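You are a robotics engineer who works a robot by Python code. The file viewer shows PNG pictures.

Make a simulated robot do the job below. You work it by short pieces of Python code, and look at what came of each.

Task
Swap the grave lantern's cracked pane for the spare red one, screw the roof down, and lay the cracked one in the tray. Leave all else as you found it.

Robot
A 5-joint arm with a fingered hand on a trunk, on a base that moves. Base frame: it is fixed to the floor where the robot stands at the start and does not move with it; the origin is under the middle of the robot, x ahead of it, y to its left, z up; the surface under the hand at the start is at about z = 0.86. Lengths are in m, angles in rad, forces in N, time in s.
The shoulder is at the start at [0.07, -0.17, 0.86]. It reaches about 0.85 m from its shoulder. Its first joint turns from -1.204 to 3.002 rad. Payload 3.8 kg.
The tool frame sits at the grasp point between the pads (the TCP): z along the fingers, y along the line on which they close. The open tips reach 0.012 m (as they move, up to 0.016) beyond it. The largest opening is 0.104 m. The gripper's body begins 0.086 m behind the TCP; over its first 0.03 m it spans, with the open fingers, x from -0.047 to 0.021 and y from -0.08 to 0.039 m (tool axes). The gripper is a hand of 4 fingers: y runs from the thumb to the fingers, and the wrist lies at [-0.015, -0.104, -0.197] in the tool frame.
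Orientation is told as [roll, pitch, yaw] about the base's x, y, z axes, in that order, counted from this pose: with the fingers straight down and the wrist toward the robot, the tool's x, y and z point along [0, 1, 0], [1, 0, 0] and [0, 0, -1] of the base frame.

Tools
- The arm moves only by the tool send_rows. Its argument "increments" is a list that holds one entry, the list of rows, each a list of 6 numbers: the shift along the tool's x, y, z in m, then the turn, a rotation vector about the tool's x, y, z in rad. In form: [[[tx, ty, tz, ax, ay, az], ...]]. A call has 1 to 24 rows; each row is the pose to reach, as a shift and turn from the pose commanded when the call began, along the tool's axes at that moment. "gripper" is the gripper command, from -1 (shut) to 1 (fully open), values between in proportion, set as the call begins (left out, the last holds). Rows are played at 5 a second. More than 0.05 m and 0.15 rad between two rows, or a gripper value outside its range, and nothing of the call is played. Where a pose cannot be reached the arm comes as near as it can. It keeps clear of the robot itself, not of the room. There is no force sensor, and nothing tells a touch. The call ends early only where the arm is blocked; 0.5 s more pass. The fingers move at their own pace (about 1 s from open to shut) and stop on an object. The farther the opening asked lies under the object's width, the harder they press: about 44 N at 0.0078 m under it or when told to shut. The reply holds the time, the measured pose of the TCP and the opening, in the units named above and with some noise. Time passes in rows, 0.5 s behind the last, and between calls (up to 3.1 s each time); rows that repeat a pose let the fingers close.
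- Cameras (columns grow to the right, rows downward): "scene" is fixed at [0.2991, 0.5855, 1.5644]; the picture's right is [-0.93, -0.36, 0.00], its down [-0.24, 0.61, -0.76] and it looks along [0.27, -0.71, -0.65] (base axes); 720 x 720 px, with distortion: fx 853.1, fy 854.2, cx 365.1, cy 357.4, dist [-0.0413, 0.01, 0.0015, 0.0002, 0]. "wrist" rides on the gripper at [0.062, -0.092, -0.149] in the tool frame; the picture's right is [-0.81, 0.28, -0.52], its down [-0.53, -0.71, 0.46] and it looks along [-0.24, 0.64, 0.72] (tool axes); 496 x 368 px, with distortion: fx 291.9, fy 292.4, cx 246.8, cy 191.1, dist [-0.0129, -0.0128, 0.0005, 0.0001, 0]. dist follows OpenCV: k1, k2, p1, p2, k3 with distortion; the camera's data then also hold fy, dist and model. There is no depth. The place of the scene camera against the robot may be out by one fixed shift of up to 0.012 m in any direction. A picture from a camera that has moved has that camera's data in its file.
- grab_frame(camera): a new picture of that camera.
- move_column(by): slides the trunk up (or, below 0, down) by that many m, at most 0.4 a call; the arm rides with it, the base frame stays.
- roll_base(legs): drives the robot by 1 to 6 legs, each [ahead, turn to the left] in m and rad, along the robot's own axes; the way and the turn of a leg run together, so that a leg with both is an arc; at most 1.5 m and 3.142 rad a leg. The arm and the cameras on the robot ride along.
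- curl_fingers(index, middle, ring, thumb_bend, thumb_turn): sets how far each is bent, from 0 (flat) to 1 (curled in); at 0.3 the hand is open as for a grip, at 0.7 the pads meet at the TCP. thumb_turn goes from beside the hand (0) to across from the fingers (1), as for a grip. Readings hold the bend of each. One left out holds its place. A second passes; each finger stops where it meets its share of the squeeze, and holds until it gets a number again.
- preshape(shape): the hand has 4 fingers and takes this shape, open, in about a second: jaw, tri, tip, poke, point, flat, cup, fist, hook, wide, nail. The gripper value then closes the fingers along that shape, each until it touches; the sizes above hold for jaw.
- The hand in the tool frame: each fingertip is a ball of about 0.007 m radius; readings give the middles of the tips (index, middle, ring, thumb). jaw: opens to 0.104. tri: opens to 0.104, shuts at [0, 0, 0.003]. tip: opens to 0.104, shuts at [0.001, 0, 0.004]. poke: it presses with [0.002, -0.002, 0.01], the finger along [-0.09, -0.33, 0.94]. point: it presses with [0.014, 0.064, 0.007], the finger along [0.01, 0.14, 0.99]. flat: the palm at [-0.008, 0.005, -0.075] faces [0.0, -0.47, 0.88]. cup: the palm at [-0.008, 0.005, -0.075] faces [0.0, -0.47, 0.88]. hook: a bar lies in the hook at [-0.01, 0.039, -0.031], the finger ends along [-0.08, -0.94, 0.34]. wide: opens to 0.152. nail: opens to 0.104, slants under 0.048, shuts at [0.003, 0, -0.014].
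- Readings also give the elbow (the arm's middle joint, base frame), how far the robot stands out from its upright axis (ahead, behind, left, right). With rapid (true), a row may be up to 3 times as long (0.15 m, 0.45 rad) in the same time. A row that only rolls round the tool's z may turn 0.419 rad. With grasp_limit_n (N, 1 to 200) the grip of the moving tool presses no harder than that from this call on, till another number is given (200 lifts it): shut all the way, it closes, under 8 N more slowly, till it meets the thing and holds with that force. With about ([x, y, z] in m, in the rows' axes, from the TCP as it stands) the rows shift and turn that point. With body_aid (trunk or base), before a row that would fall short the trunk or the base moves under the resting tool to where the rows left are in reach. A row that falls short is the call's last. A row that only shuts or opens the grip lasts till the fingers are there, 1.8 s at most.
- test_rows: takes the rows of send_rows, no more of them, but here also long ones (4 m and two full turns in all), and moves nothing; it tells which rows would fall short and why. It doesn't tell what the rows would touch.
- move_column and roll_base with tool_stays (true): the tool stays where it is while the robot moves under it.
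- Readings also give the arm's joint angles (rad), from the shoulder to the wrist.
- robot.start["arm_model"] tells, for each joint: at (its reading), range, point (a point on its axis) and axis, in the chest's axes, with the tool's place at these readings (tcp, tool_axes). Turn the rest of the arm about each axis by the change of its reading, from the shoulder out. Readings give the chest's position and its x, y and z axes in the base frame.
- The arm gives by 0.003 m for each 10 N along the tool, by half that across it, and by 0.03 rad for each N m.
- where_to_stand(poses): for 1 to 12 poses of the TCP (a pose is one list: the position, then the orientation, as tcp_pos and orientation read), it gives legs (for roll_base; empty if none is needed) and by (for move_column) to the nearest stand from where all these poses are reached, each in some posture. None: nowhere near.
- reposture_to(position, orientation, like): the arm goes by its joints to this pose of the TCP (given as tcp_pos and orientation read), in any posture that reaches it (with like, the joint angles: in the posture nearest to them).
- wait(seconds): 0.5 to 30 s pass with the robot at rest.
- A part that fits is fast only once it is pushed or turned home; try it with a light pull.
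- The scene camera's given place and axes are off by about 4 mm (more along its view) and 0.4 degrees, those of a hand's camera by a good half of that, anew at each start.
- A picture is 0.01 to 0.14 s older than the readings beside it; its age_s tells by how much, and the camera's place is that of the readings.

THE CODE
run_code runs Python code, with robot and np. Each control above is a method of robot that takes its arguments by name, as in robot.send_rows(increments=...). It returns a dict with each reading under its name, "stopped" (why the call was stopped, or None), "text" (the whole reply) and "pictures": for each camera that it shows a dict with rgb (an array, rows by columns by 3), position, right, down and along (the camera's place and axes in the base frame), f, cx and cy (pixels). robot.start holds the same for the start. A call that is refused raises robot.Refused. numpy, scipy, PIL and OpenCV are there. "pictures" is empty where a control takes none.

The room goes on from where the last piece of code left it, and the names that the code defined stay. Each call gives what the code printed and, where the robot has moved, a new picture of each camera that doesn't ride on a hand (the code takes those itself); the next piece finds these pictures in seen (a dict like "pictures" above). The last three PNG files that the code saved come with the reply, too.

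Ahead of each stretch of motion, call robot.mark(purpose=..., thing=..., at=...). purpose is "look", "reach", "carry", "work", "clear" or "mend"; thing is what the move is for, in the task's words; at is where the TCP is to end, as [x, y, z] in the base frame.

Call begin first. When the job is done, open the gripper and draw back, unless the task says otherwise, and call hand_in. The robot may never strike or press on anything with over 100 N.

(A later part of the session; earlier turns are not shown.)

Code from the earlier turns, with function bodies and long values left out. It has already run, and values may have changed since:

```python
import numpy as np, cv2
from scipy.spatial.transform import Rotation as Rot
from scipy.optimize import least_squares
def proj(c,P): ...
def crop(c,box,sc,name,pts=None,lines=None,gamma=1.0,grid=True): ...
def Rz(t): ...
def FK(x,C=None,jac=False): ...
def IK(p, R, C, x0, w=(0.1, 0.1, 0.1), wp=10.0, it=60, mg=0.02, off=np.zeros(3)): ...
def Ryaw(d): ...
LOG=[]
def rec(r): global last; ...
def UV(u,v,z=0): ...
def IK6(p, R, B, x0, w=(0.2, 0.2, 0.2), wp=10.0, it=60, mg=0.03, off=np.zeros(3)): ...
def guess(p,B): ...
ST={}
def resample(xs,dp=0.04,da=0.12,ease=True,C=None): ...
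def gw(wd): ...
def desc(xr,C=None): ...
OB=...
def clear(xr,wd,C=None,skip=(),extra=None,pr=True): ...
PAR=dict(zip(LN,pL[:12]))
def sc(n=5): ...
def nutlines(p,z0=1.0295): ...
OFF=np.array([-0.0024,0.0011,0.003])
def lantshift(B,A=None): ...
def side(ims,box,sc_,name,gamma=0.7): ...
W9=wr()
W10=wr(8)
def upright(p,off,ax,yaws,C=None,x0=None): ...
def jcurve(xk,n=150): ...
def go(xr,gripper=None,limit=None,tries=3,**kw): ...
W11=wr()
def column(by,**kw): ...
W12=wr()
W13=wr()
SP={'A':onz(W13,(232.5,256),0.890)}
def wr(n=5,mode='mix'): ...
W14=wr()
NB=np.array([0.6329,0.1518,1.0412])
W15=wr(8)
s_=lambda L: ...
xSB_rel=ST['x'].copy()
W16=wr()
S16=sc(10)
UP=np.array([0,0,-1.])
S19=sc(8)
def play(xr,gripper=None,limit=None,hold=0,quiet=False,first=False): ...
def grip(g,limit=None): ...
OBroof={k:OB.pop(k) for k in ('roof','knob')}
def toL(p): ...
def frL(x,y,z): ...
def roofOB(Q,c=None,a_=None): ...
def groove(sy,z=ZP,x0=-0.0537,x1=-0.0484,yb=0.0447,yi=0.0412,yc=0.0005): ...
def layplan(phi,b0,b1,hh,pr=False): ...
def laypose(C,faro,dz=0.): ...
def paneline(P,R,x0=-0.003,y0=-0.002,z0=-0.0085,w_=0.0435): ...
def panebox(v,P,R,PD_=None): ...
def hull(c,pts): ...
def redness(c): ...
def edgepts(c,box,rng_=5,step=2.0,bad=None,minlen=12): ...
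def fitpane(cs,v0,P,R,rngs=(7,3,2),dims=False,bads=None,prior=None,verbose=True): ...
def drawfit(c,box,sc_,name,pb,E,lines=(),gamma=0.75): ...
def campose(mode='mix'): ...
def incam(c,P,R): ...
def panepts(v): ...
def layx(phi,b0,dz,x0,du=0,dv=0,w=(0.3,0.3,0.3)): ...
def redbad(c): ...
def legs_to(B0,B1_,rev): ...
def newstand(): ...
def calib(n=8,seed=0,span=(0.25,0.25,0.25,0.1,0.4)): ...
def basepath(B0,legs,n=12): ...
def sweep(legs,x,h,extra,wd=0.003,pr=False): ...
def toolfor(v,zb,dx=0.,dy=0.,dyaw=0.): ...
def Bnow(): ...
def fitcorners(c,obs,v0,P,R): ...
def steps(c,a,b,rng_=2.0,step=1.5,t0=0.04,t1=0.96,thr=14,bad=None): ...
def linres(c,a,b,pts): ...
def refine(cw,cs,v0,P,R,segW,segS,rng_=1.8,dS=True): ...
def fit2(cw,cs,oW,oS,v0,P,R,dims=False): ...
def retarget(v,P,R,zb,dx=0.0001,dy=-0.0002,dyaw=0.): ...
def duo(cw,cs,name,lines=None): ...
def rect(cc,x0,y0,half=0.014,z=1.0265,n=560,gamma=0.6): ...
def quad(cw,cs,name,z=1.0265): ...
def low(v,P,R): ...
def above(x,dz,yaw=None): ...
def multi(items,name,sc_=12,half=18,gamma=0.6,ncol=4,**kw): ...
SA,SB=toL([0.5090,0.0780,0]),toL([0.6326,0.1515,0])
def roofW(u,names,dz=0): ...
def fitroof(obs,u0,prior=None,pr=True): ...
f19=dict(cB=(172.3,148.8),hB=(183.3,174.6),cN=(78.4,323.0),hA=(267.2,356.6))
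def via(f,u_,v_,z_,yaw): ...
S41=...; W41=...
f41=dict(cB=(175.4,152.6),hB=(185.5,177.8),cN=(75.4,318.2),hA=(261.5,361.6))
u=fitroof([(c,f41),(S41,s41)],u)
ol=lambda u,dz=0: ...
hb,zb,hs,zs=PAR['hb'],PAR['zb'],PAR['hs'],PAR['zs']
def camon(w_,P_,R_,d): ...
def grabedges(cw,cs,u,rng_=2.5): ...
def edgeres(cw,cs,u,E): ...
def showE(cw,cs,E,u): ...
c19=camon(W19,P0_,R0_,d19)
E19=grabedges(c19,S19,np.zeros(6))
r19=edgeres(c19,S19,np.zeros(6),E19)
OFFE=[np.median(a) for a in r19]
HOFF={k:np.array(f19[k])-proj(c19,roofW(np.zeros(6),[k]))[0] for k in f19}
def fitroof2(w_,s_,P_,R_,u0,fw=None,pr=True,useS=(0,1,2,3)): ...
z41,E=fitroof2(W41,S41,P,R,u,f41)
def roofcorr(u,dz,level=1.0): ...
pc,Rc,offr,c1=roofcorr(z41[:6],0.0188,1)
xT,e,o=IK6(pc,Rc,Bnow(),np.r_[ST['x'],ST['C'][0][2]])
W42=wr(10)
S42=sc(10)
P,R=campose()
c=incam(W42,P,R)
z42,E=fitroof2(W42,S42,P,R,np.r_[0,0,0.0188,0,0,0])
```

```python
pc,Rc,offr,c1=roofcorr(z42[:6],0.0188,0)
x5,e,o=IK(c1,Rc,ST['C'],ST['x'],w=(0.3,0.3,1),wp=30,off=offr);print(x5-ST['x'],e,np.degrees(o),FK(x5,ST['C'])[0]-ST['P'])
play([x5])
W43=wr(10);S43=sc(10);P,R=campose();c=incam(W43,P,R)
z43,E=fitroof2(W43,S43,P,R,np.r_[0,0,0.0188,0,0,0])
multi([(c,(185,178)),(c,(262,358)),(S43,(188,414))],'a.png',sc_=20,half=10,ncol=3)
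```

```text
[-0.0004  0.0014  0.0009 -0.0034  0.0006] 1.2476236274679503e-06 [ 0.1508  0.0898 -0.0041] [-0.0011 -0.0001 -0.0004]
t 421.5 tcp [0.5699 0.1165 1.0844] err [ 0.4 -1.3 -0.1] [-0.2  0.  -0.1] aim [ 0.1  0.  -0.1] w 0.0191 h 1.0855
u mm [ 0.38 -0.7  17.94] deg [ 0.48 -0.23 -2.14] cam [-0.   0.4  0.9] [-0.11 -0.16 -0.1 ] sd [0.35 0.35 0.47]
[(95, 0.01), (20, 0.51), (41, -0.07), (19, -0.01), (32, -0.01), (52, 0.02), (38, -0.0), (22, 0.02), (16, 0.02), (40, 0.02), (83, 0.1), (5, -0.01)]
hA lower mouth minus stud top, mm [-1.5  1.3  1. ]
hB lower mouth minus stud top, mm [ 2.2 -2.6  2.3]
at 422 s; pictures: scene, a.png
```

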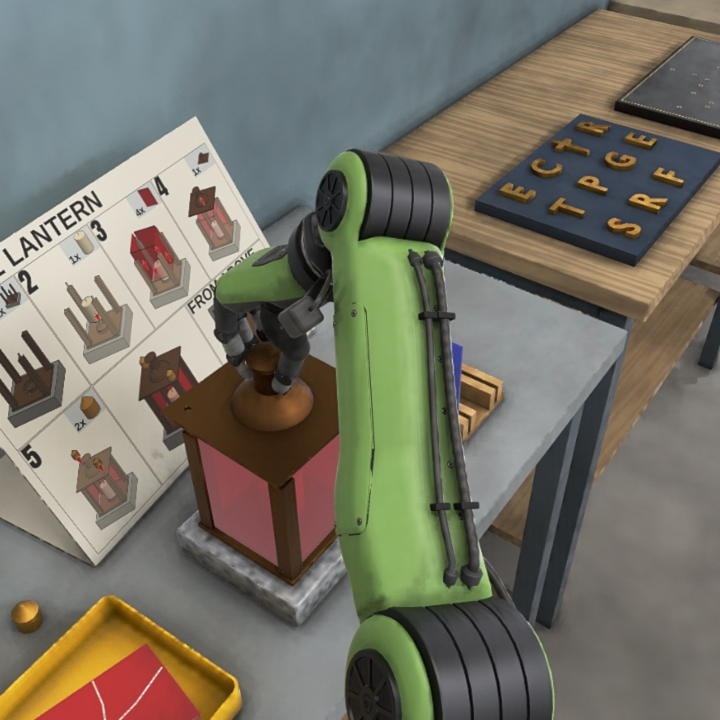

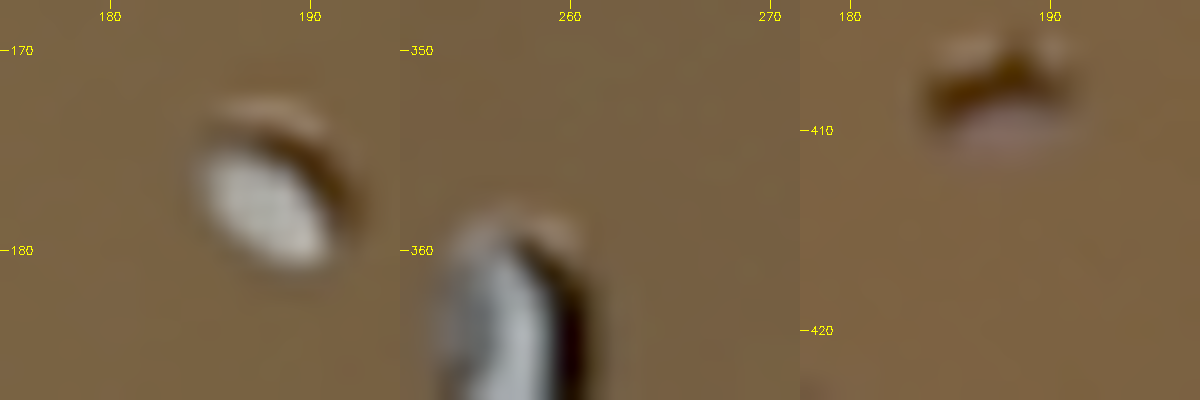

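```python
for l in LOG[-9:]: print(l['time_s'],l['gripper_width'],l['bend'],l['fingertips'])
side([W42,W43],(165,160,310,368),5,'w.png',gamma=0.5)
side([S42,S43],(210,300,320,410),6,'s.png',gamma=0.6)
```

```text
402.2 0.0552 [0.48, 0.49, 0.49, 0.49, 1.0] [[0.0063, 0.035, 0.004], [-0.0109, 0.0349, 0.0041], [-0.0273, 0.0361, -0.0002], [-0.0002, -0.036, 0.0037]]
404.0 0.0558 [0.48, 0.49, 0.49, 0.49, 1.0] [[0.0063, 0.035, 0.004], [-0.0109, 0.0349, 0.0041], [-0.0273, 0.0361, -0.0002], [-0.0002, -0.036, 0.0037]]
409.7 0.0558 [0.48, 0.49, 0.49, 0.49, 1.0] [[0.0063, 0.035, 0.004], [-0.0109, 0.0349, 0.0041], [-0.0273, 0.0361, -0.0002], [-0.0002, -0.036, 0.0037]]
412.0 0.0203 [0.61, 0.6, 0.65, 0.63, 1.0] [[0.006, 0.0175, 0.0043], [-0.0104, 0.0195, 0.0044], [-0.0281, 0.0138, -0.0001], [0.0001, -0.0163, 0.0031]]
415.7 0.0187 [0.61, 0.6, 0.65, 0.63, 1.0] [[0.004, 0.0185, 0.0037], [-0.0115, 0.0198, 0.005], [-0.0281, 0.0138, -0.0001], [0.0011, -0.015, 0.0026]]
419.2 0.0187 [0.62, 0.6, 0.65, 0.63, 1.0] [[0.0067, 0.0179, 0.0044], [-0.0108, 0.0208, 0.0044], [-0.0281, 0.0138, -0.0001], [0.0011, -0.015, 0.0026]]
420.0 0.0187 [0.62, 0.6, 0.65, 0.63, 1.0] [[0.0067, 0.0179, 0.0044], [-0.0108, 0.0208, 0.0044], [-0.0281, 0.0138, -0.0001], [0.0011, -0.015, 0.0026]]
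421.0 0.0187 [0.62, 0.6, 0.65, 0.63, 1.0] [[0.0067, 0.0179, 0.0044], [-0.0108, 0.0208, 0.0044], [-0.0281, 0.0138, -0.0001], [0.0011, -0.015, 0.0026]]
421.5 0.0191 [0.62, 0.6, 0.65, 0.63, 1.0] [[0.006, 0.0176, 0.0041], [-0.0109, 0.0195, 0.0042], [-0.0281, 0.0138, -0.0001], [0.0002, -0.0153, 0.0029]]
at 422 s; pictures: w.png, s.png
```

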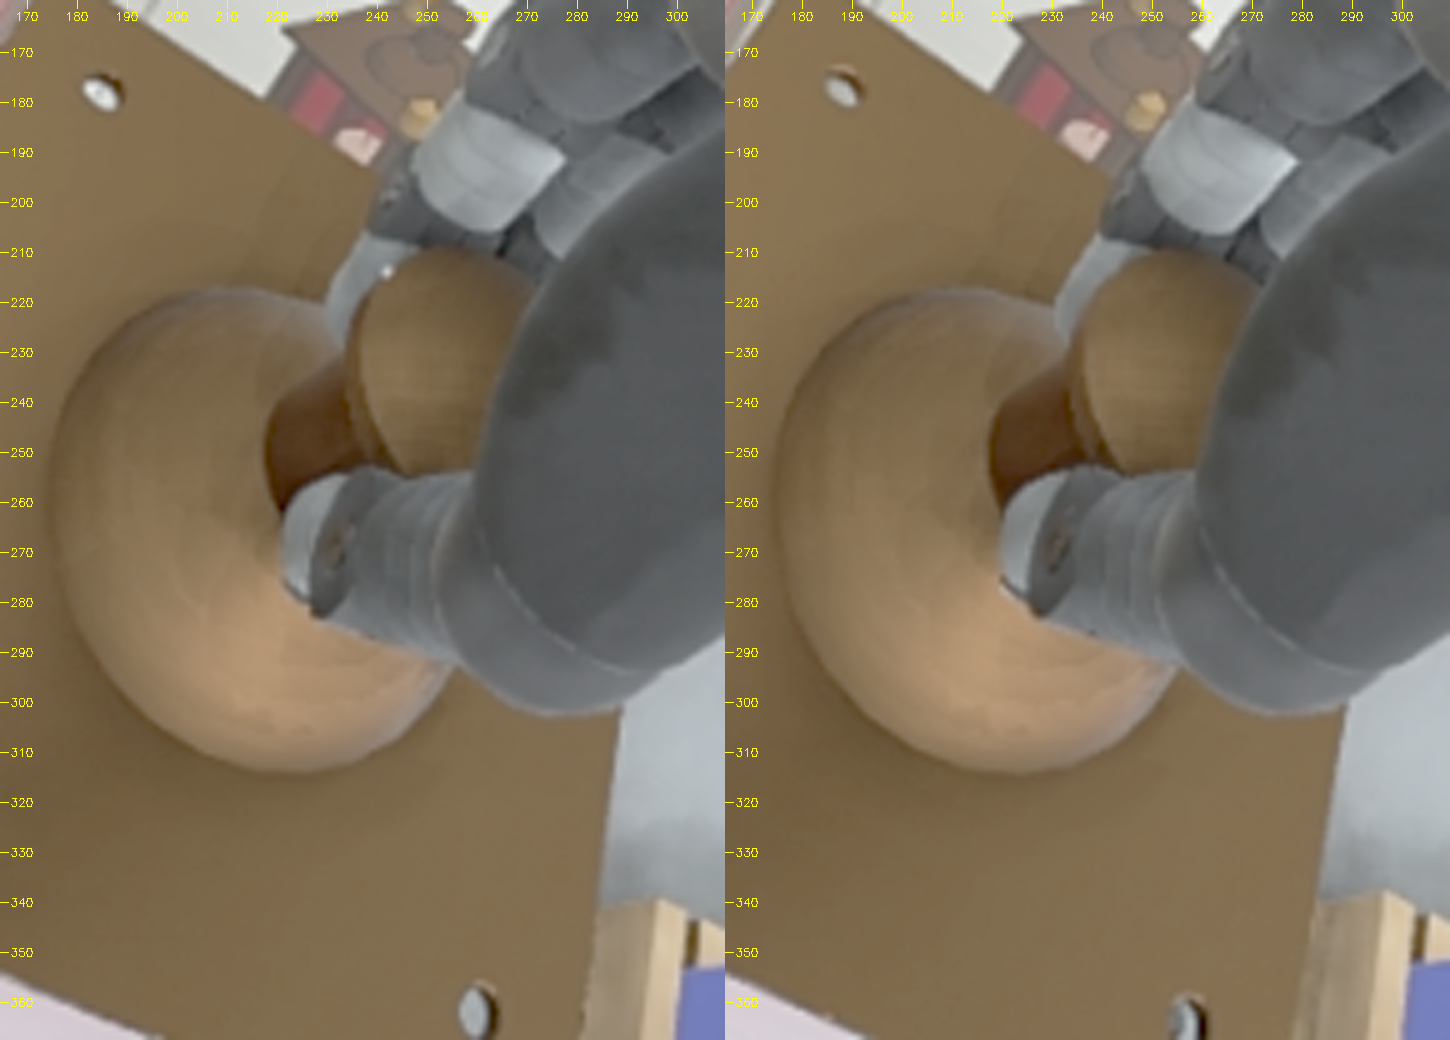

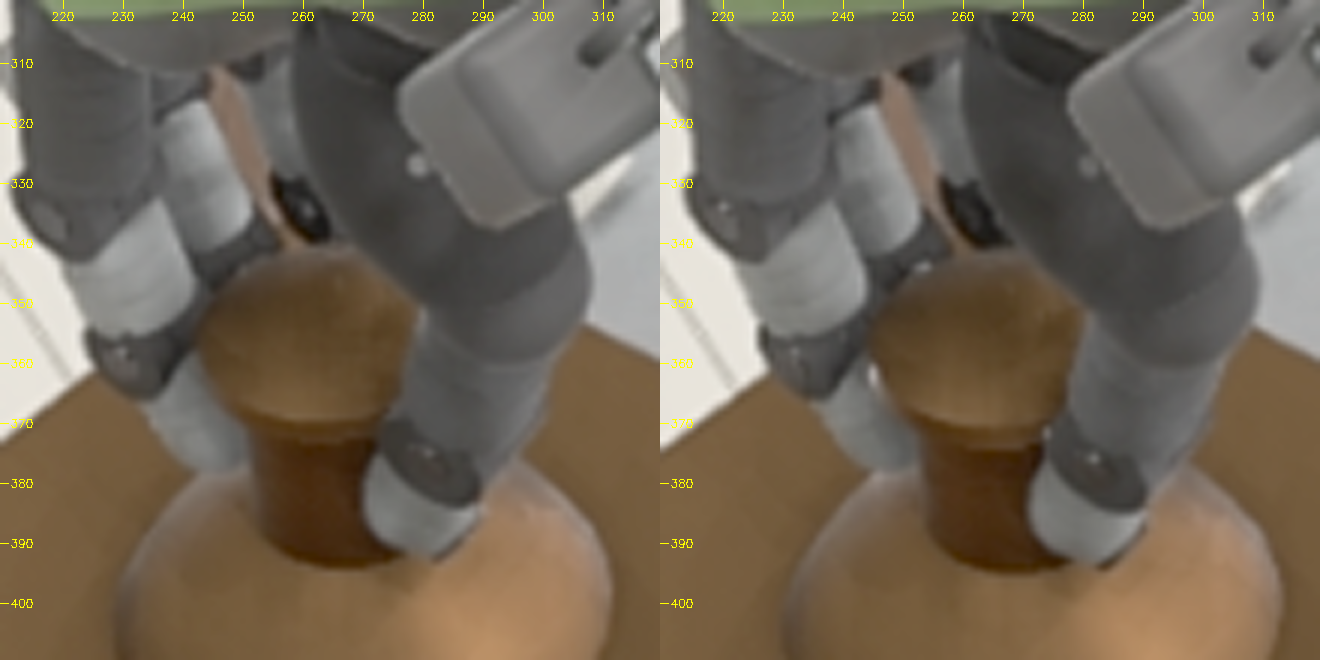

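```python
pc,Rc,offr,c1=roofcorr(z43[:6],0.0185,0)
x5,e,o=IK(c1,Rc,ST['C'],ST['x'],w=(0.3,0.3,1),wp=30,off=offr);print(x5-ST['x'],e,np.degrees(o),FK(x5,ST['C'])[0]-ST['P'])
play([x5])
W44=wr(10);S44=sc(10);P,R=campose();c=incam(W44,P,R)
z44,E=fitroof2(W44,S44,P,R,np.r_[0,0,0.0185,0,0,0]);print(last['fingertips'])
multi([(c,(187,178)),(c,(260,358)),(S44,(188,414))],'a.png',sc_=20,half=10,ncol=3)
```

```text
[ 0.023  -0.0019 -0.0029 -0.0064 -0.0413] 3.1934735962871344e-06 [-0.3763 -0.2451  0.0111] [-0.0006  0.0009  0.0005]
t 422.0 tcp [0.5691 0.1183 1.0863] err [ 0.1 -0.4  1.4] [0.  0.1 0. ] aim [-0.   0.   0.1] w 0.019 h 1.0855
u mm [-0.78  0.12 18.63] deg [ 0.26 -0.4  -0.3 ] cam [-0.4  0.2  0.3] [-0.23 -0.08 -0.21] sd [0.36 0.37 0.49]
[(95, -0.0), (20, 0.41), (41, -0.06), (19, 0.02), (32, -0.02), (51, -0.02), (37, -0.01), (22, -0.01), (16, 0.03), (42, 0.01), (84, 0.05), (5, 0.01)]
hA lower mouth minus stud top, mm [-1.   0.4  1.7]
hB lower mouth minus stud top, mm [-0.5 -0.1  2.9]
[[0.006, 0.0176, 0.0041], [-0.0109, 0.0195, 0.0042], [-0.0281, 0.0138, -0.0001], [0.0014, -0.0143, 0.0043]]
at 422 s; pictures: scene, a.png
```

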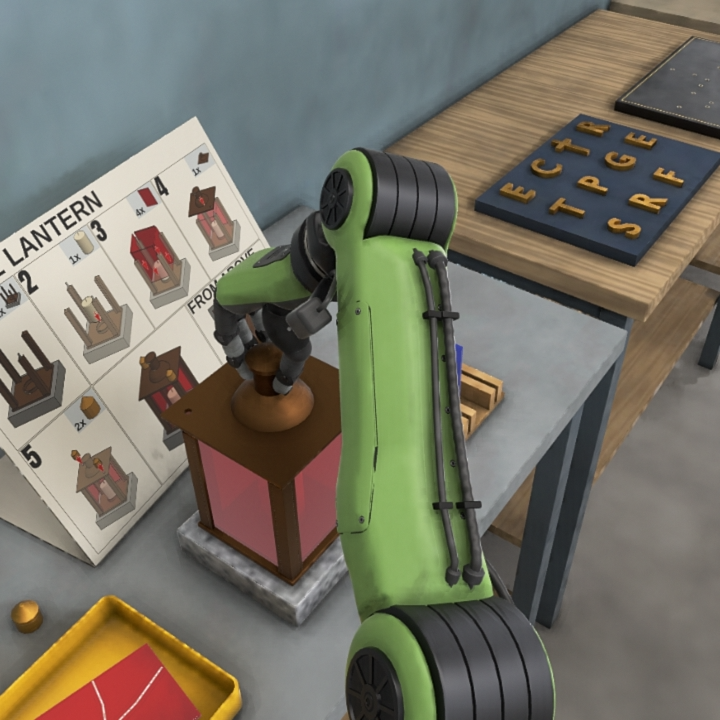

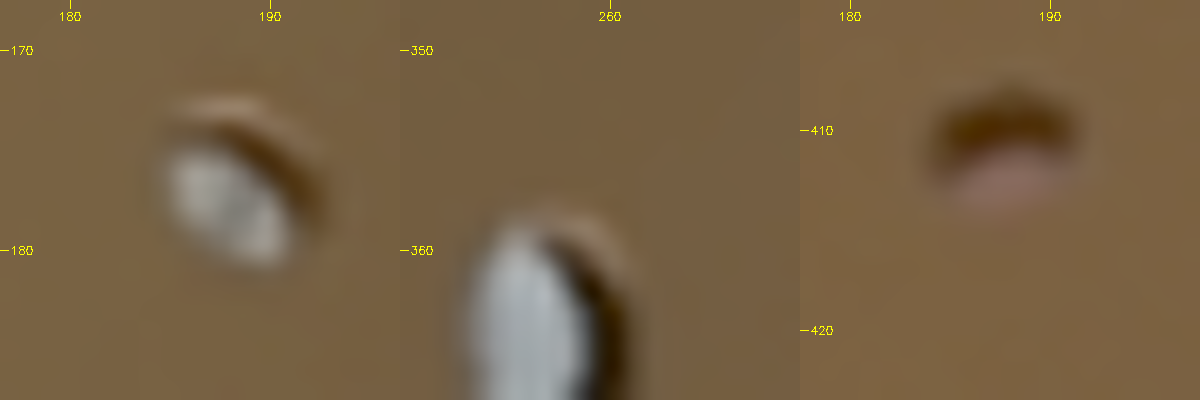

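```python
robot.mark(purpose='work',thing='roof',at=[0.569,0.1185,1.0665])
column(-0.007)
W45=wr(10);S45=sc(10);P,R=campose();c=incam(W45,P,R)
z45,E=fitroof2(W45,S45,P,R,np.r_[0,0,0.0125,0,0,0]);print(last['fingertips'])
multi([(c,(187,178)),(c,(260,358)),(S45,(188,418))],'a.png',sc_=20,half=10,ncol=3)
```

```text
t 422.9 column -0.007 tcp [0.5694 0.1189 1.0791] aim moved [ 0.0005  0.0002 -0.0068] h 1.0802 C 1.0791188546635497 None [-0.531, 0.409]
u mm [-0.34  0.94 11.89] deg [ 0.67 -0.38 -0.43] cam [-0.2  0.2  0.7] [-0.07 -0.04 -0.23] sd [0.3  0.3  0.41]
[(95, 0.02), (20, 0.51), (41, -0.12), (19, 0.01), (32, -0.03), (52, -0.0), (37, -0.01), (22, -0.03), (16, 0.03), (42, 0.0), (85, 0.01), (5, -0.09)]
hA lower mouth minus stud top, mm [-0.7  1.4 -5.3]
hB lower mouth minus stud top, mm [ 0.1  0.6 -3.5]
[[0.006, 0.0176, 0.0041], [-0.0109, 0.0195, 0.0042], [-0.0281, 0.0138, -0.0001], [0.0014, -0.0143, 0.0043]]
at 423 s; pictures: scene, a.png
```

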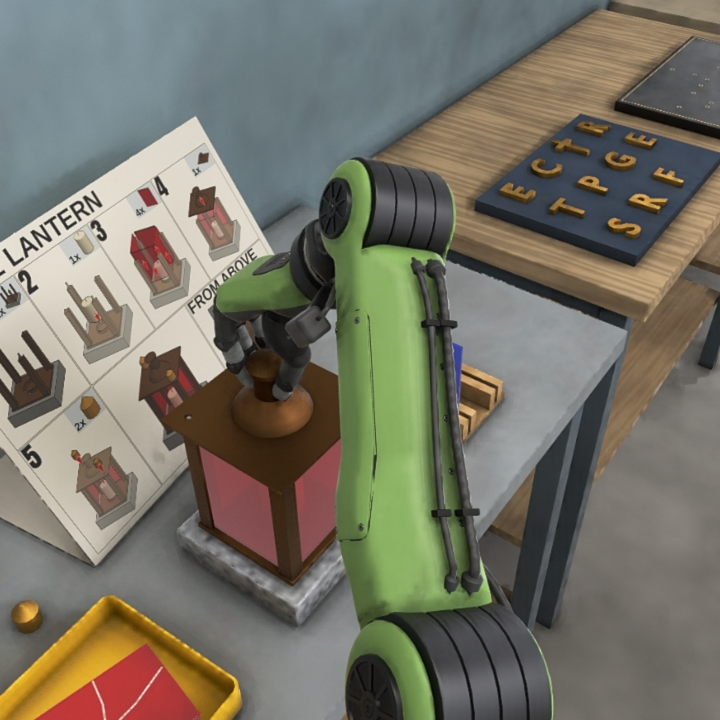

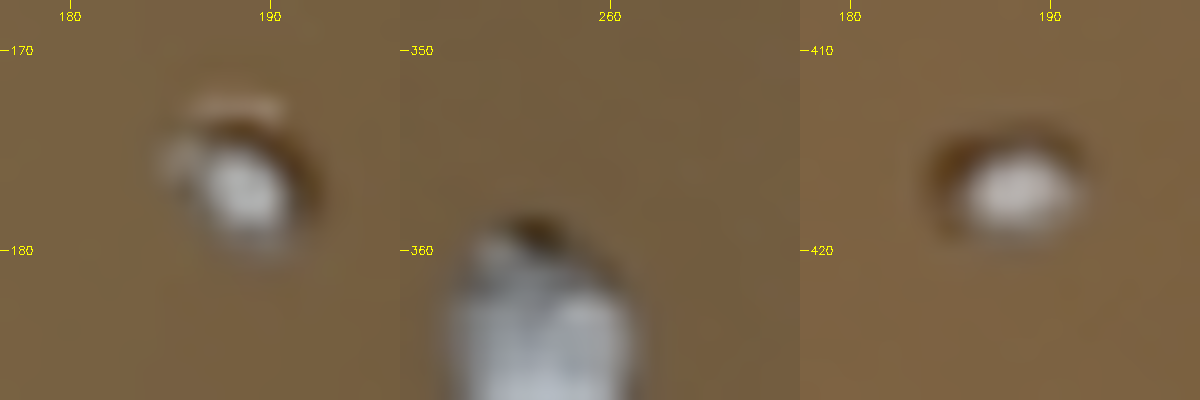

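```python
column(-0.012)
W46=wr(10);S46=sc(10);P,R=campose();c=incam(W46,P,R)
z46,E=fitroof2(W46,S46,P,R,np.r_[0,0,0.0,0,0,0]);print(lantshift(S46,S19))
side([S19,S46],(150,380,345,560),4,'s.png',gamma=0.65)
for l in LOG:
    if l['time_s']<330: print(l['time_s'],l['tcp_pos'],np.degrees(l['orientation']).round(1),l['gripper_width'],l['chest position'][2],l['fingertips'] if l['gripper_width']<0.03 else '')
```

```text
[-0.0273, 0.0089, 0.0011], [0.0025, -0.0145, 0.002]]
43.9 [0.5112, 0.0763, 1.0437] [   8.1   -0.6 -116. ] 0.0409 1.0514 
49.3 [0.5094, 0.0813, 1.0453] [ -9.6  -1.  -10.1] 0.0133 1.0498 [[0.0059, 0.0136, 0.0046], [-0.0114, 0.015, 0.004], [-0.026, 0.0077, 0.0], [0.0009, -0.0161, 0.003]]
53.8 [0.5122, 0.0792, 1.0459] [   8.1   -0.5 -116. ] 0.0392 1.0511 
59.5 [0.5078, 0.0815, 1.0439] [-9.6 -1.4 -9.8] 0.0123 1.049 [[0.0066, 0.0108, 0.0037], [-0.0116, 0.0149, 0.0047], [-0.0276, 0.007, 0.0001], [0.0013, -0.0157, 0.0026]]
63.3 [0.5101, 0.0782, 1.0443] [   8.4   -0.7 -116.1] 0.0402 1.0492 
67.8 [0.5077, 0.0796, 1.0461] [-9.8 -1.  -9.9] 0.0137 1.0516 [[0.0073, 0.0144, 0.0035], [-0.0122, 0.014, 0.0048], [-0.0272, 0.01, 0.0006], [0.0011, -0.015, 0.0022]]
72.7 [0.5117, 0.0773, 1.046] [   8.3   -0.5 -116. ] 0.0399 1.0511 
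78.2 [0.5085, 0.081, 1.0463] [-9.8 -1.1 -9.8] 0.015 1.0511 [[0.008, 0.0149, 0.0035], [-0.0112, 0.0147, 0.0041], [-0.028, 0.0096, 0.0001], [0.0007, -0.0153, 0.0022]]
82.8 [0.5123, 0.0785, 1.0459] [   8.4   -0.5 -116. ] 0.0397 1.0512 
88.3 [0.5088, 0.0818, 1.046] [ -9.8  -1.1 -10.1] 0.0157 1.0485 [[0.0069, 0.0157, 0.0031], [-0.0111, 0.0155, 0.0047], [-0.0284, 0.011, -0.0004], [0.0016, -0.0156, 0.0019]]
92.9 [0.5105, 0.079, 1.0461] [   9.5   -0.6 -118.1] 0.0391 1.0485 
98.0 [0.508, 0.0822, 1.0459] [-10.5  -1.3  -8.1] 0.0151 1.0485 [[0.0069, 0.0147, 0.0041], [-0.0113, 0.0162, 0.0041], [-0.0277, 0.0099, -0.0007], [0.0005, -0.0147, 0.002]]
102.7 [0.5131, 0.0787, 1.0466] [   9.3   -0.6 -118.3] 0.0373 1.0524 
107.7 [0.5082, 0.0807, 1.0454] [-10.6  -0.7  -8. ] 0.0162 1.0505 [[0.0065, 0.0138, 0.0041], [-0.011, 0.0159, 0.0036], [-0.0282, 0.0112, 0.0003], [0.0022, -0.0145, 0.0017]]
112.2 [0.5125, 0.0777, 1.046] [   9.2   -0.3 -118. ] 0.0384 1.0509 
117.3 [0.5083, 0.0788, 1.0459] [-10.8  -1.1  -7.7] 0.0113 1.0504 [[0.0064, 0.0105, 0.0042], [-0.0105, 0.0153, 0.0043], [-0.0282, 0.0082, -0.0004], [0.0011, -0.0143, 0.003]]
122.0 [0.5119, 0.079, 1.0464] [   9.8   -0.6 -118.1] 0.0403 1.0477 
126.8 [0.5108, 0.0805, 1.0474] [-10.8  -1.3  -8. ] 0.0135 1.0499 [[0.0074, 0.0133, 0.0044], [-0.0116, 0.014, 0.0048], [-0.0284, 0.0075, 0.0005], [0.0011, -0.0153, 0.0019]]
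131.5 [0.511, 0.0773, 1.046] [   9.6   -0.6 -117.9] 0.0385 1.0499 
135.6 [0.5096, 0.0814, 1.0484] [-10.9  -1.   -7.8] 0.0149 1.0503 [[0.0071, 0.0141, 0.0035], [-0.0109, 0.0145, 0.0054], [-0.0288, 0.01, 0.0007], [0.0009, -0.0153, 0.0019]]
139.5 [0.5122, 0.0781, 1.0447] [   9.4   -0.4 -117.7] 0.0382 1.05 
143.6 [0.509, 0.0805, 1.0462] [-10.9  -1.   -8.1] 0.0148 1.05 [[0.0058, 0.0135, 0.0034], [-0.0109, 0.0156, 0.0048], [-0.0282, 0.0089, 0.0002], [0.0015, -0.0157, 0.0031]]
148.4 [0.5113, 0.0775, 1.0461] [   9.6   -0.4 -117.8] 0.0374 1.05 
153.4 [0.5093, 0.0815, 1.0469] [-10.7  -1.1  -8. ] 0.0132 1.0489 [[0.0069, 0.0134, 0.0033], [-0.0106, 0.0162, 0.0037], [-0.0281, 0.0089, -0.0002], [0.0018, -0.0149, 0.0014]]
157.9 [0.512, 0.0783, 1.0475] [   9.5   -0.5 -118.2] 0.0388 1.0518 
163.0 [0.5082, 0.0815, 1.0488] [-10.9  -1.1  -7.7] 0.015 1.0521 [[0.0067, 0.0128, 0.0039], [-0.0107, 0.015, 0.0034], [-0.0287, 0.0087, 0.0003], [-0.0017, -0.0151, 0.0018]]
164.9 [0.5575, 0.1476, 1.1298] [ -3.4  -7.3 -36. ] 0.0148 1.0515 [[0.0067, 0.0128, 0.0039], [-0.0115, 0.0146, 0.0039], [-0.0287, 0.0087, 0.0003], [-0.0017, -0.0151, 0.0018]]
169.5 [0.78, 0.373, 0.8731] [ -3.   -0.9 -50. ] 0.015 1.0491 [[0.0067, 0.0128, 0.0039], [-0.012, 0.0141, 0.0041], [-0.0287, 0.0087, 0.0003], [-0.0017, -0.0151, 0.0018]]
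170.8 [0.7802, 0.3714, 0.8741] [ -2.9  -0.9 -50. ] 0.0415 1.0491 
171.8 [0.78, 0.3733, 0.91] [ -2.9  -0.9 -50. ] 0.042 1.0856 
175.9 [0.6349, 0.152, 1.0428] [  5.2  -0.5 -81. ] 0.0419 1.0856 
181.2 [0.6315, 0.1544, 1.0437] [-12.4  -1.   14.2] 0.0142 1.0873 [[0.0074, 0.0143, 0.0039], [-0.0116, 0.0148, 0.005], [-0.0278, 0.0095, 0.0003], [0.0014, -0.0147, 0.002]]
185.4 [0.6347, 0.1536, 1.0447] [  5.   -0.6 -80.8] 0.0385 1.0869 
189.9 [0.633, 0.1557, 1.0439] [-12.5  -1.3  14.2] 0.014 1.0836 [[0.0062, 0.0139, 0.0041], [-0.0112, 0.0152, 0.0048], [-0.0276, 0.0096, -0.001], [0.0007, -0.0154, 0.002]]
194.2 [0.6351, 0.1529, 1.0445] [  5.2  -0.3 -81.2] 0.0396 1.0871 
198.9 [0.6298, 0.1553, 1.0454] [-12.5  -0.9  14. ] 0.0147 1.0848 [[0.0065, 0.0147, 0.0041], [-0.011, 0.0158, 0.0041], [-0.0288, 0.0099, 0.0], [0.001, -0.0144, 0.0029]]
202.4 [0.6364, 0.155, 1.0426] [  5.3  -0.6 -81. ] 0.0378 1.0848 
206.1 [0.6318, 0.1541, 1.0446] [-12.5  -1.2  14.4] 0.0124 1.0848 [[0.0058, 0.0141, 0.0043], [-0.0121, 0.0137, 0.0053], [-0.0278, 0.0081, 0.0003], [0.0016, -0.0153, 0.0014]]
210.4 [0.6351, 0.1536, 1.0451] [  5.3  -0.5 -81. ] 0.0375 1.0848 
214.8 [0.6324, 0.1547, 1.0458] [-12.4  -1.1  14. ] 0.0122 1.0849 [[0.0075, 0.0142, 0.0047], [-0.0122, 0.0149, 0.0052], [-0.0268, 0.0074, -0.0003], [0.0015, -0.0152, 0.0025]]
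219.3 [0.6337, 0.1536, 1.0448] [  5.   -0.6 -81. ] 0.0363 1.0846 
223.8 [0.6331, 0.155, 1.0443] [-12.7  -1.3  14.3] 0.0123 1.0847 [[0.0073, 0.0129, 0.0039], [-0.0101, 0.013, 0.0039], [-0.0271, 0.0071, 0.0003], [0.0014, -0.0157, 0.0033]]
228.1 [0.6342, 0.1534, 1.0434] [  5.   -0.3 -81. ] 0.0381 1.0846 
232.8 [0.6324, 0.1552, 1.0454] [-12.8  -1.1  14.4] 0.0138 1.0846 [[0.0062, 0.0142, 0.0038], [-0.0118, 0.0158, 0.0052], [-0.0271, 0.0094, 0.0005], [0.002, -0.0144, 0.0025]]
237.1 [0.633, 0.1529, 1.0456] [  5.3  -0.4 -80.9] 0.0375 1.0846 
241.7 [0.6317, 0.1548, 1.0447] [-12.5  -1.1  14.3] 0.0128 1.0845 [[0.0047, 0.0136, 0.0048], [-0.0103, 0.0144, 0.0056], [-0.0272, 0.0083, 0.0003], [0.0007, -0.0161, 0.0027]]
246.0 [0.6361, 0.1534, 1.0452] [  5.4  -0.6 -81.1] 0.0379 1.0852 
249.8 [0.632, 0.1547, 1.0453] [-12.7  -0.9  14. ] 0.0149 1.0852 [[0.0068, 0.0141, 0.004], [-0.011, 0.0147, 0.0044], [-0.0275, 0.0091, 0.0014], [0.0013, -0.0156, 0.0019]]
254.0 [0.6341, 0.1531, 1.0447] [  5.3  -0.5 -81.1] 0.0385 1.0857 
258.5 [0.6307, 0.1547, 1.0446] [-12.8  -1.1  14.2] 0.0141 1.0857 [[0.0072, 0.0139, 0.0041], [-0.0111, 0.0155, 0.0035], [-0.0285, 0.0092, 0.0014], [0.0004, -0.0147, 0.0026]]
262.7 [0.6359, 0.1522, 1.0448] [  5.6  -0.6 -81.2] 0.0385 1.0858 
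267.3 [0.6319, 0.1565, 1.0462] [-12.5  -1.   14.2] 0.0108 1.0851 [[0.0083, 0.0114, 0.0042], [-0.0112, 0.0148, 0.0048], [-0.0282, 0.0067, -0.0002], [0.0, -0.0164, 0.0028]]
271.5 [0.6354, 0.1544, 1.0452] [  5.4  -0.3 -81.2] 0.0399 1.0868 
276.3 [0.6312, 0.1559, 1.0462] [-12.8  -1.   14. ] 0.015 1.0829 [[0.0059, 0.0139, 0.0041], [-0.0109, 0.0159, 0.0036], [-0.0271, 0.0101, -0.0007], [0.0008, -0.0154, 0.0017]]
280.6 [0.6342, 0.1529, 1.0455] [  5.6  -0.5 -81. ] 0.039 1.0859 
284.2 [0.6317, 0.1552, 1.0465] [-12.7  -1.2  14.2] 0.0152 1.0859 [[0.0069, 0.0136, 0.0042], [-0.0111, 0.0148, 0.005], [-0.0268, 0.0097, -0.0001], [-0.0001, -0.0153, 0.0025]]
288.4 [0.6348, 0.153, 1.0446] [  5.6  -0.7 -80.8] 0.0383 1.0846 
293.1 [0.6313, 0.155, 1.0449] [-12.5  -0.9  14.4] 0.0125 1.0884 [[0.006, 0.0135, 0.004], [-0.0098, 0.0149, 0.0048], [-0.0272, 0.008, 0.0005], [0.0015, -0.0152, 0.0029]]
297.3 [0.6351, 0.1521, 1.0458] [  5.6  -0.5 -81. ] 0.038 1.0863 
301.6 [0.6306, 0.1557, 1.0456] [-12.7  -1.1  13.9] 0.0164 1.085 [[0.006, 0.0146, 0.003], [-0.0102, 0.0148, 0.004], [-0.0278, 0.0099, 0.0005], [0.0012, -0.015, 0.0019]]
305.9 [0.6351, 0.153, 1.0451] [  5.7  -0.7 -80.9] 0.0377 1.0841 
310.1 [0.6306, 0.154, 1.0475] [-12.7  -1.1  14. ] 0.0134 1.0843 [[0.0052, 0.0137, 0.0043], [-0.0109, 0.016, 0.0056], [-0.0281, 0.0095, 0.0], [0.0012, -0.0151, 0.0036]]
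314.4 [0.6345, 0.1524, 1.0477] [  5.7  -0.6 -81. ] 0.037 1.0843 
318.6 [0.6306, 0.1553, 1.0487] [-13.2  -0.9  14.4] 0.0142 1.0843 [[0.0071, 0.0149, 0.0041], [-0.0113, 0.015, 0.0049], [-0.028, 0.01, 0.0005], [0.0023, -0.0149, 0.0033]]
323.1 [0.7538, 0.2941, 0.8719] [ -0.3  -1.4 -65.9] 0.0149 1.0823 [[0.0067, 0.0153, 0.0043], [-0.0115, 0.0155, 0.0041], [-0.028, 0.01, 0.0005], [-0.0008, -0.0135, 0.0032]]
324.6 [0.7549, 0.2939, 0.872] [ -0.3  -1.3 -65.9] 0.0512 1.0823 
328.9 [0.5699, 0.1163, 1.0637] [ -0.2   0.1 -18.7] 0.0559 1.0851 
329.5 [0.5698, 0.1162, 1.0638] [ -0.2   0.1 -18.7] 0.0445 1.0849
at 424 s; pictures: scene, s.png
```

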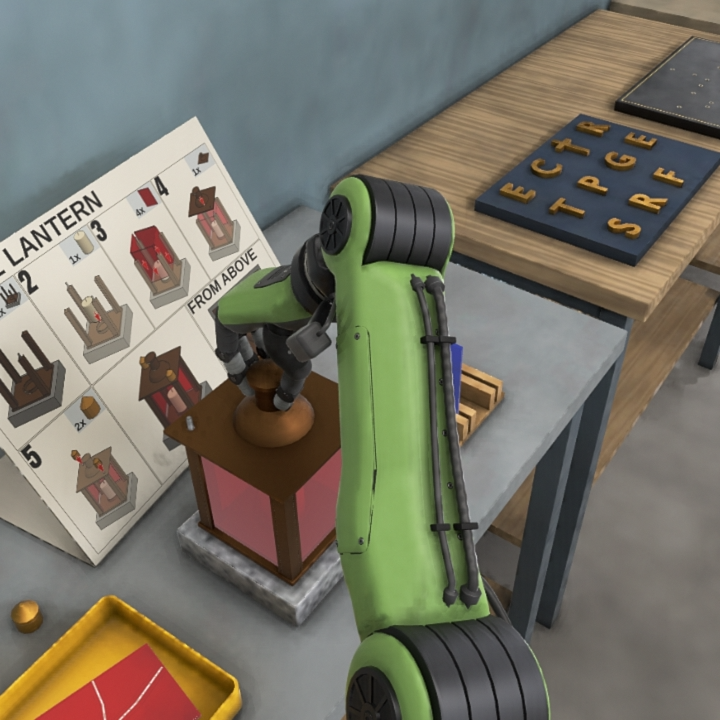

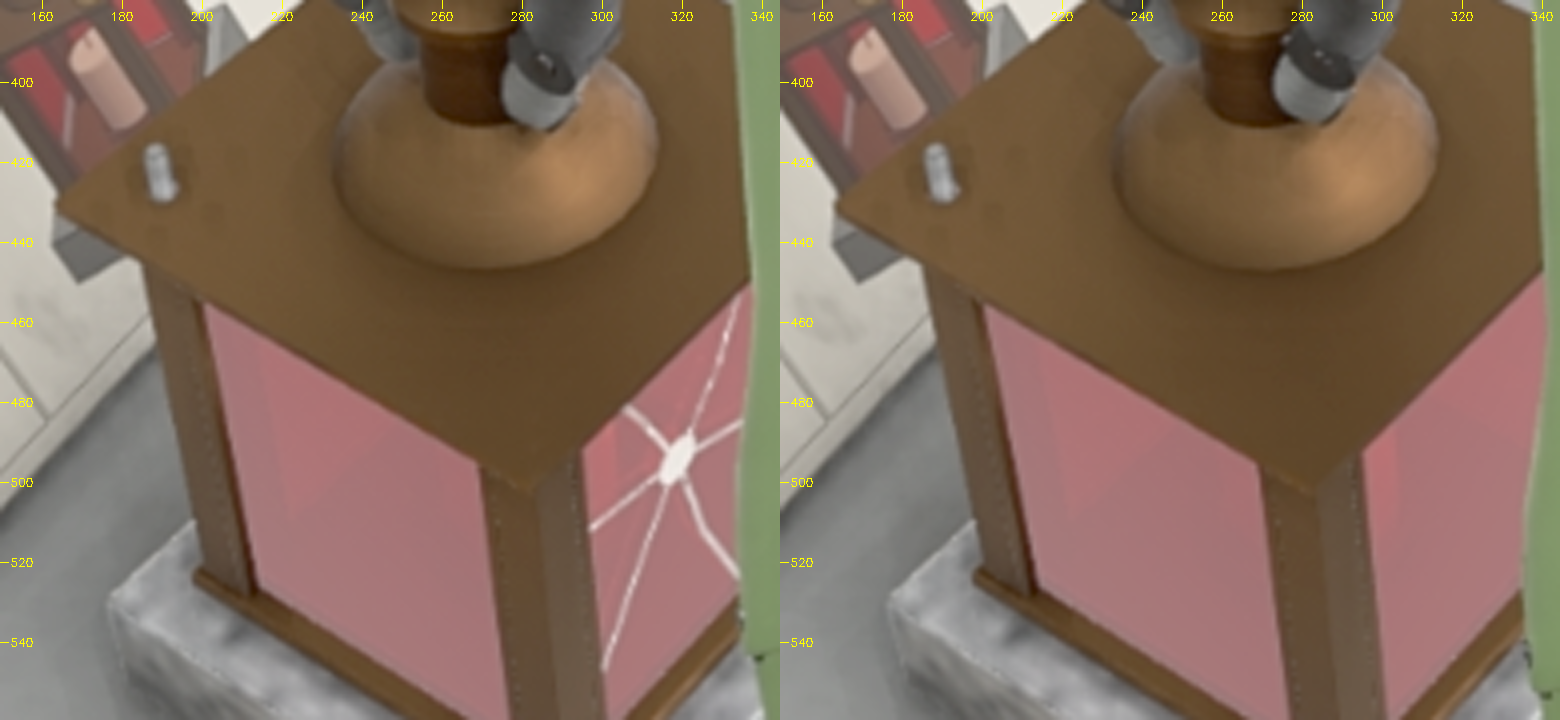

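```python
print(z46[:6],ST['C'][0],ST['P'])
def tiltof(x,C):
    R_=FK(x,C)[1];return np.degrees(R_.T@[0,0,1.])[:2].round(1)
def scan(p,h,yaws,w=(0.3,0.1,1.)):
    C=(np.r_[ST['C'][0][:2],h],ST['C'][1]);x=guess(p,Bnow())[:5];o=[]
    for y in yaws:
        x,e,oo=IK(np.array(p),Ryaw(y),C,x,w=w,wp=30,off=OFF);R_=FK(x,C)[1];o.append((y,round(np.degrees(np.arctan2(R_[1,1],R_[0,1]))),tuple(tiltof(x,C)),round(e*1000,1),round(x[3],2)))
    return o
for h in (1.06,1.0855,1.11):
    print('B',h);[print('  ',o) for o in scan(NB,h,[14,0,-15,-30,-45,-60,-81,-95])]
for h in (1.0855,):
    print('table B',h);[print('  ',o) for o in scan(np.r_[SP['B'][:2],0.8705],h,[0,-15,-30,-45,-60,-66,-81])]
multi([(W9,(235,245)),(W10,(235,245)),(W11,(235,245)),(W12,(235,245)),(W13,(235,245)),(W14,(235,245)),(W15,(235,245)),(W16,(235,245))],'a.png',sc_=4,half=45)
```

```text
[-0.0007  0.0008  0.0006  0.002   0.0009  0.0021] [-0.0309  0.7097  1.0671] [0.5696 0.1188 1.0659]
B 1.06
   (14, 14, (np.float64(-15.1), np.float64(1.3)), np.float64(0.0), np.float64(-1.58))
   (0, 0, (np.float64(-9.7), np.float64(1.4)), np.float64(0.0), np.float64(-1.56))
   (-15, -15, (np.float64(-4.1), np.float64(1.1)), np.float64(0.0), np.float64(-1.56))
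   (-30, -30, (np.float64(-0.1), np.float64(0.1)), np.float64(0.0), np.float64(-1.57))
   (-45, -45, (np.float64(0.0), np.float64(0.0)), np.float64(0.0), np.float64(-1.6))
   (-60, -60, (np.float64(3.3), np.float64(0.7)), np.float64(0.0), np.float64(-1.63))
   (-81, -81, (np.float64(10.4), np.float64(1.0)), np.float64(0.0), np.float64(-1.7))
   (-95, -95, (np.float64(15.8), np.float64(0.8)), np.float64(0.0), np.float64(-1.75))
B 1.0855
   (14, 14, (np.float64(-12.3), np.float64(1.0)), np.float64(0.0), np.float64(-1.54))
   (0, 0, (np.float64(-6.3), np.float64(0.8)), np.float64(0.0), np.float64(-1.53))
   (-15, -15, (np.float64(0.2), np.float64(-0.0)), np.float64(0.0), np.float64(-1.52))
   (-30, -30, (np.float64(3.0), np.float64(-2.5)), np.float64(0.0), np.float64(-1.53))
   (-45, -45, (np.float64(-4.5), np.float64(-2.4)), np.float64(0.0), np.float64(-1.58))
   (-60, -60, (np.float64(-1.9), np.float64(-0.4)), np.float64(0.0), np.float64(-1.62))
   (-81, -81, (np.float64(6.2), np.float64(0.6)), np.float64(0.0), np.float64(-1.69))
   (-95, -95, (np.float64(12.0), np.float64(0.6)), np.float64(0.0), np.float64(-1.74))
B 1.11
   (14, 14, (np.float64(-10.2), np.float64(0.7)), np.float64(0.0), np.float64(-1.5))
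   (0, 0, (np.float64(-3.7), np.float64(0.4)), np.float64(0.0), np.float64(-1.48))
   (-15, -15, (np.float64(3.6), np.float64(-0.8)), np.float64(0.0), np.float64(-1.47))
   (-30, -30, (np.float64(6.9), np.float64(-4.2)), np.float64(0.0), np.float64(-1.49))
   (-45, -45, (np.float64(-8.4), np.float64(-4.4)), np.float64(0.0), np.float64(-1.56))
   (-60, -60, (np.float64(-6.4), np.float64(-1.3)), np.float64(0.0), np.float64(-1.6))
   (-81, -81, (np.float64(2.6), np.float64(0.2)), np.float64(0.0), np.float64(-1.67))
   (-95, -95, (np.float64(8.8), np.float64(0.4)), np.float64(0.0), np.float64(-1.72))
table B 1.0855
   (0, -2, (np.float64(-17.1), np.float64(-11.0)), np.float64(0.1), np.float64(-1.07))
   (-15, -16, (np.float64(-9.9), np.float64(-7.7)), np.float64(0.1), np.float64(-1.06))
   (-30, -30, (np.float64(-1.7), np.float64(-7.0)), np.float64(0.1), np.float64(-1.07))
   (-45, -45, (np.float64(-9.7), np.float64(-1.0)), np.float64(0.0), np.float64(-1.33))
   (-60, -60, (np.float64(-1.6), np.float64(-0.1)), np.float64(0.0), np.float64(-1.38))
   (-66, -66, (np.float64(1.5), np.float64(0.1)), np.float64(0.0), np.float64(-1.4))
   (-81, -81, (np.float64(9.4), np.float64(-0.0)), np.float64(0.0), np.float64(-1.47))
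at 424 s; pictures: a.png
```

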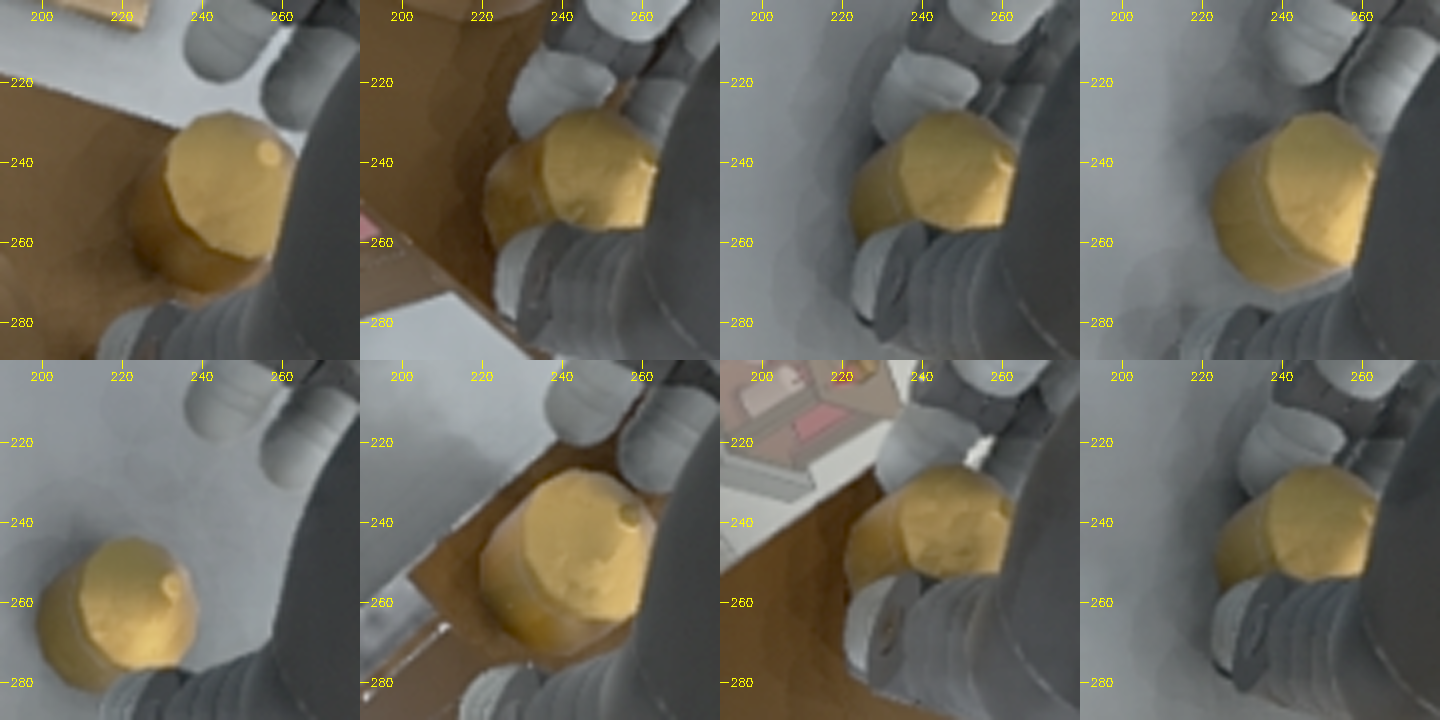

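```python
HB=1.0855;Cb=(np.r_[ST['C'][0][:2],HB],ST['C'][1]);C_keep=ST['C'];ST['C']=Cb
try:
    pB=np.r_[SP['B'][:2],0.8715]
    ups=upright(pB,OFF,UP,np.arange(-72,-55,1.),x0=xSB_rel);b_=min(ups,key=lambda a:a[0]);print(b_);xB0=b_[2]
    xa=[above(xB0,dz) for dz in (0.075,0.04,0.018)]
    x_up=[above(ST['x'],dz) for dz in (0.02,0.04)]
    xm,e,o=IK(UV(0.60,0.385,1.085),Ryaw(-42),ST['C'],(x_up[1]+xa[0])/2,w=(0.2,0.2,0.6),wp=30)
    xs=list(resample(jcurve([ST['x']]+x_up+[xm]+xa+[xB0]),dp=0.027,da=0.12))
    desc(xs[::2]+[xs[-1]]);print(len(xs));OB.pop('roofT',None);OB.update(OBroof);OB.pop('red',None)
    print(list(OB));clear(xs[:3],0.056);clear(xs[3:-3],0.056);clear(xs[-3:],0.05)
finally: ST['C']=C_keep
```

```text
(np.float64(0.004859624769226498), np.float64(-63.0), array([ 1.0307,  1.0585,  0.5723, -1.3914,  0.8399]))
[ 1.97  1.44  0.69 -1.69 -0.7 ] tcp [0.57  0.119 1.098] uv [0.523 0.255] rpy [ -3.  -4. -14.] elb [0.25 0.43 1.13] wr [0.4  0.25 1.29]
[ 1.91  1.39  0.77 -1.7  -0.59] tcp [0.588 0.137 1.13 ] uv [0.536 0.276] rpy [ -4.  -7. -18.] elb [0.26 0.44 1.13] wr [0.41 0.28 1.31]
[ 1.75  1.34  0.78 -1.69 -0.3 ] tcp [0.625 0.174 1.123] uv [0.563 0.321] rpy [ -2.  -4. -28.] elb [0.27 0.46 1.13] wr [0.45 0.34 1.31]
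[ 1.58  1.29  0.78 -1.69 -0.02] tcp [0.659 0.208 1.101] uv [0.588 0.363] rpy [ -0.  -1. -37.] elb [0.28 0.48 1.12] wr [0.48 0.39 1.3 ]
[ 1.44  1.23  0.78 -1.67  0.22] tcp [0.689 0.24  1.071] uv [0.61  0.401] rpy [  1.  -0. -45.] elb [0.29 0.5  1.1 ] wr [0.51 0.44 1.27]
[ 1.32  1.18  0.77 -1.63  0.45] tcp [0.718 0.265 1.034] uv [0.631 0.433] rpy [  2.  -0. -53.] elb [0.3  0.52 1.08] wr [0.54 0.48 1.23]
[ 1.2   1.14  0.74 -1.57  0.65] tcp [0.742 0.285 0.991] uv [0.65  0.458] rpy [  3.  -1. -58.] elb [0.3  0.53 1.06] wr [0.55 0.51 1.19]
[ 1.1   1.09  0.69 -1.5   0.78] tcp [0.756 0.297 0.941] uv [0.66  0.473] rpy [  3.  -1. -62.] elb [0.3  0.54 1.04] wr [0.57 0.54 1.14]
[ 1.04  1.07  0.6  -1.42  0.83] tcp [0.755 0.296 0.888] uv [0.66  0.472] rpy [  0.  -0. -63.] elb [0.3  0.55 1.03] wr [0.58 0.54 1.08]
[ 1.03  1.06  0.57 -1.39  0.84] tcp [0.755 0.296 0.874] uv [0.66  0.472] rpy [ -0.   0. -63.] elb [0.3  0.55 1.03] wr [0.58 0.54 1.07]
18
['table', 'green', 'plinth', 'body', 'nutA', 'nutB', 'card', 'tray', 'rack', 'blue', 'studA', 'studB', 'roof', 'knob']
clear {'knob': (0.0101, 0, 5), 'roof': (0.0552, 0, 0), 'body': (0.0577, 0, 0), 'studB': (0.0599, 0, 3)}
clear {'card': (0.0348, 11, 6), 'knob': (0.043, 0, 0), 'nutB': (0.045, 11, 5), 'tray': (0.0482, 11, 0), 'nutA': (0.0585, 11, 0), 'roof': (0.0588, 5, 7)}
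clear {'table': (0.003, 2, 3), 'nutB': (0.0125, 1, 3), 'card': (0.0205, 2, 8), 'tray': (0.0227, 2, 1), 'nutA': (0.0369, 2, 1)}
at 424 s; pictures: none, as the robot has not moved
```

```python
print(proj(S46,np.r_[SP['B'][:2],0.8913]),proj(S46,np.r_[SP['B'][:2],0.8793]))
crop(S46,(0,585,60,645),10,'s.png',lines=nutlines(SP['B'],0.8613),gamma=0.7)
robot.mark(purpose='clear',thing='roof',at=[0.57,0.119,1.125])
grip(gw(0.056))
column(HB-ST['C'][0][2])
x_up=[above(ST['x'],dz) for dz in (0.02,0.04)]
xs=list(resample(jcurve([ST['x']]+x_up+[xm]+xa+[xB0]),dp=0.027,da=0.12))
robot.mark(purpose='reach',thing='roof nut',at=[float(a) for a in FK(xB0,ST['C'])[0].round(4)])
go(xs)
W47=wr(10);S47=sc(10);P,R=campose();c=incam(W47,P,R)
crop(c,(190,190,290,300),8,'w.png',lines=nutlines(SP['B'],0.8613),gamma=0.6)
side([S16,S47],(150,335,400,560),3,'a.png',gamma=0.7)
```

```text
[[ 15.3148 607.1648]] [[ 18.9747 614.6158]]
t 425.7 tcp [0.5685 0.12   1.0657] err [-1.1  1.2 -0.2] [-0.1 -0.2  0. ] aim [0. 0. 0.] w 0.0549 h 1.0653
t 426.7 column 0.01838114533645019 tcp [0.5686 0.1185 1.0832] aim moved [0.     0.0005 0.0183] h 1.0824 C 1.0855 None [-0.537, 0.403]
t 430.6 tcp [0.7557 0.298  0.8753] err [0.6 1.8 0.8] [-0.  -0.1  0.1] aim [-0. -0. -0.] w 0.0549 h 1.0824
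at 431 s; pictures: scene, s.png, w.png, a.png
```

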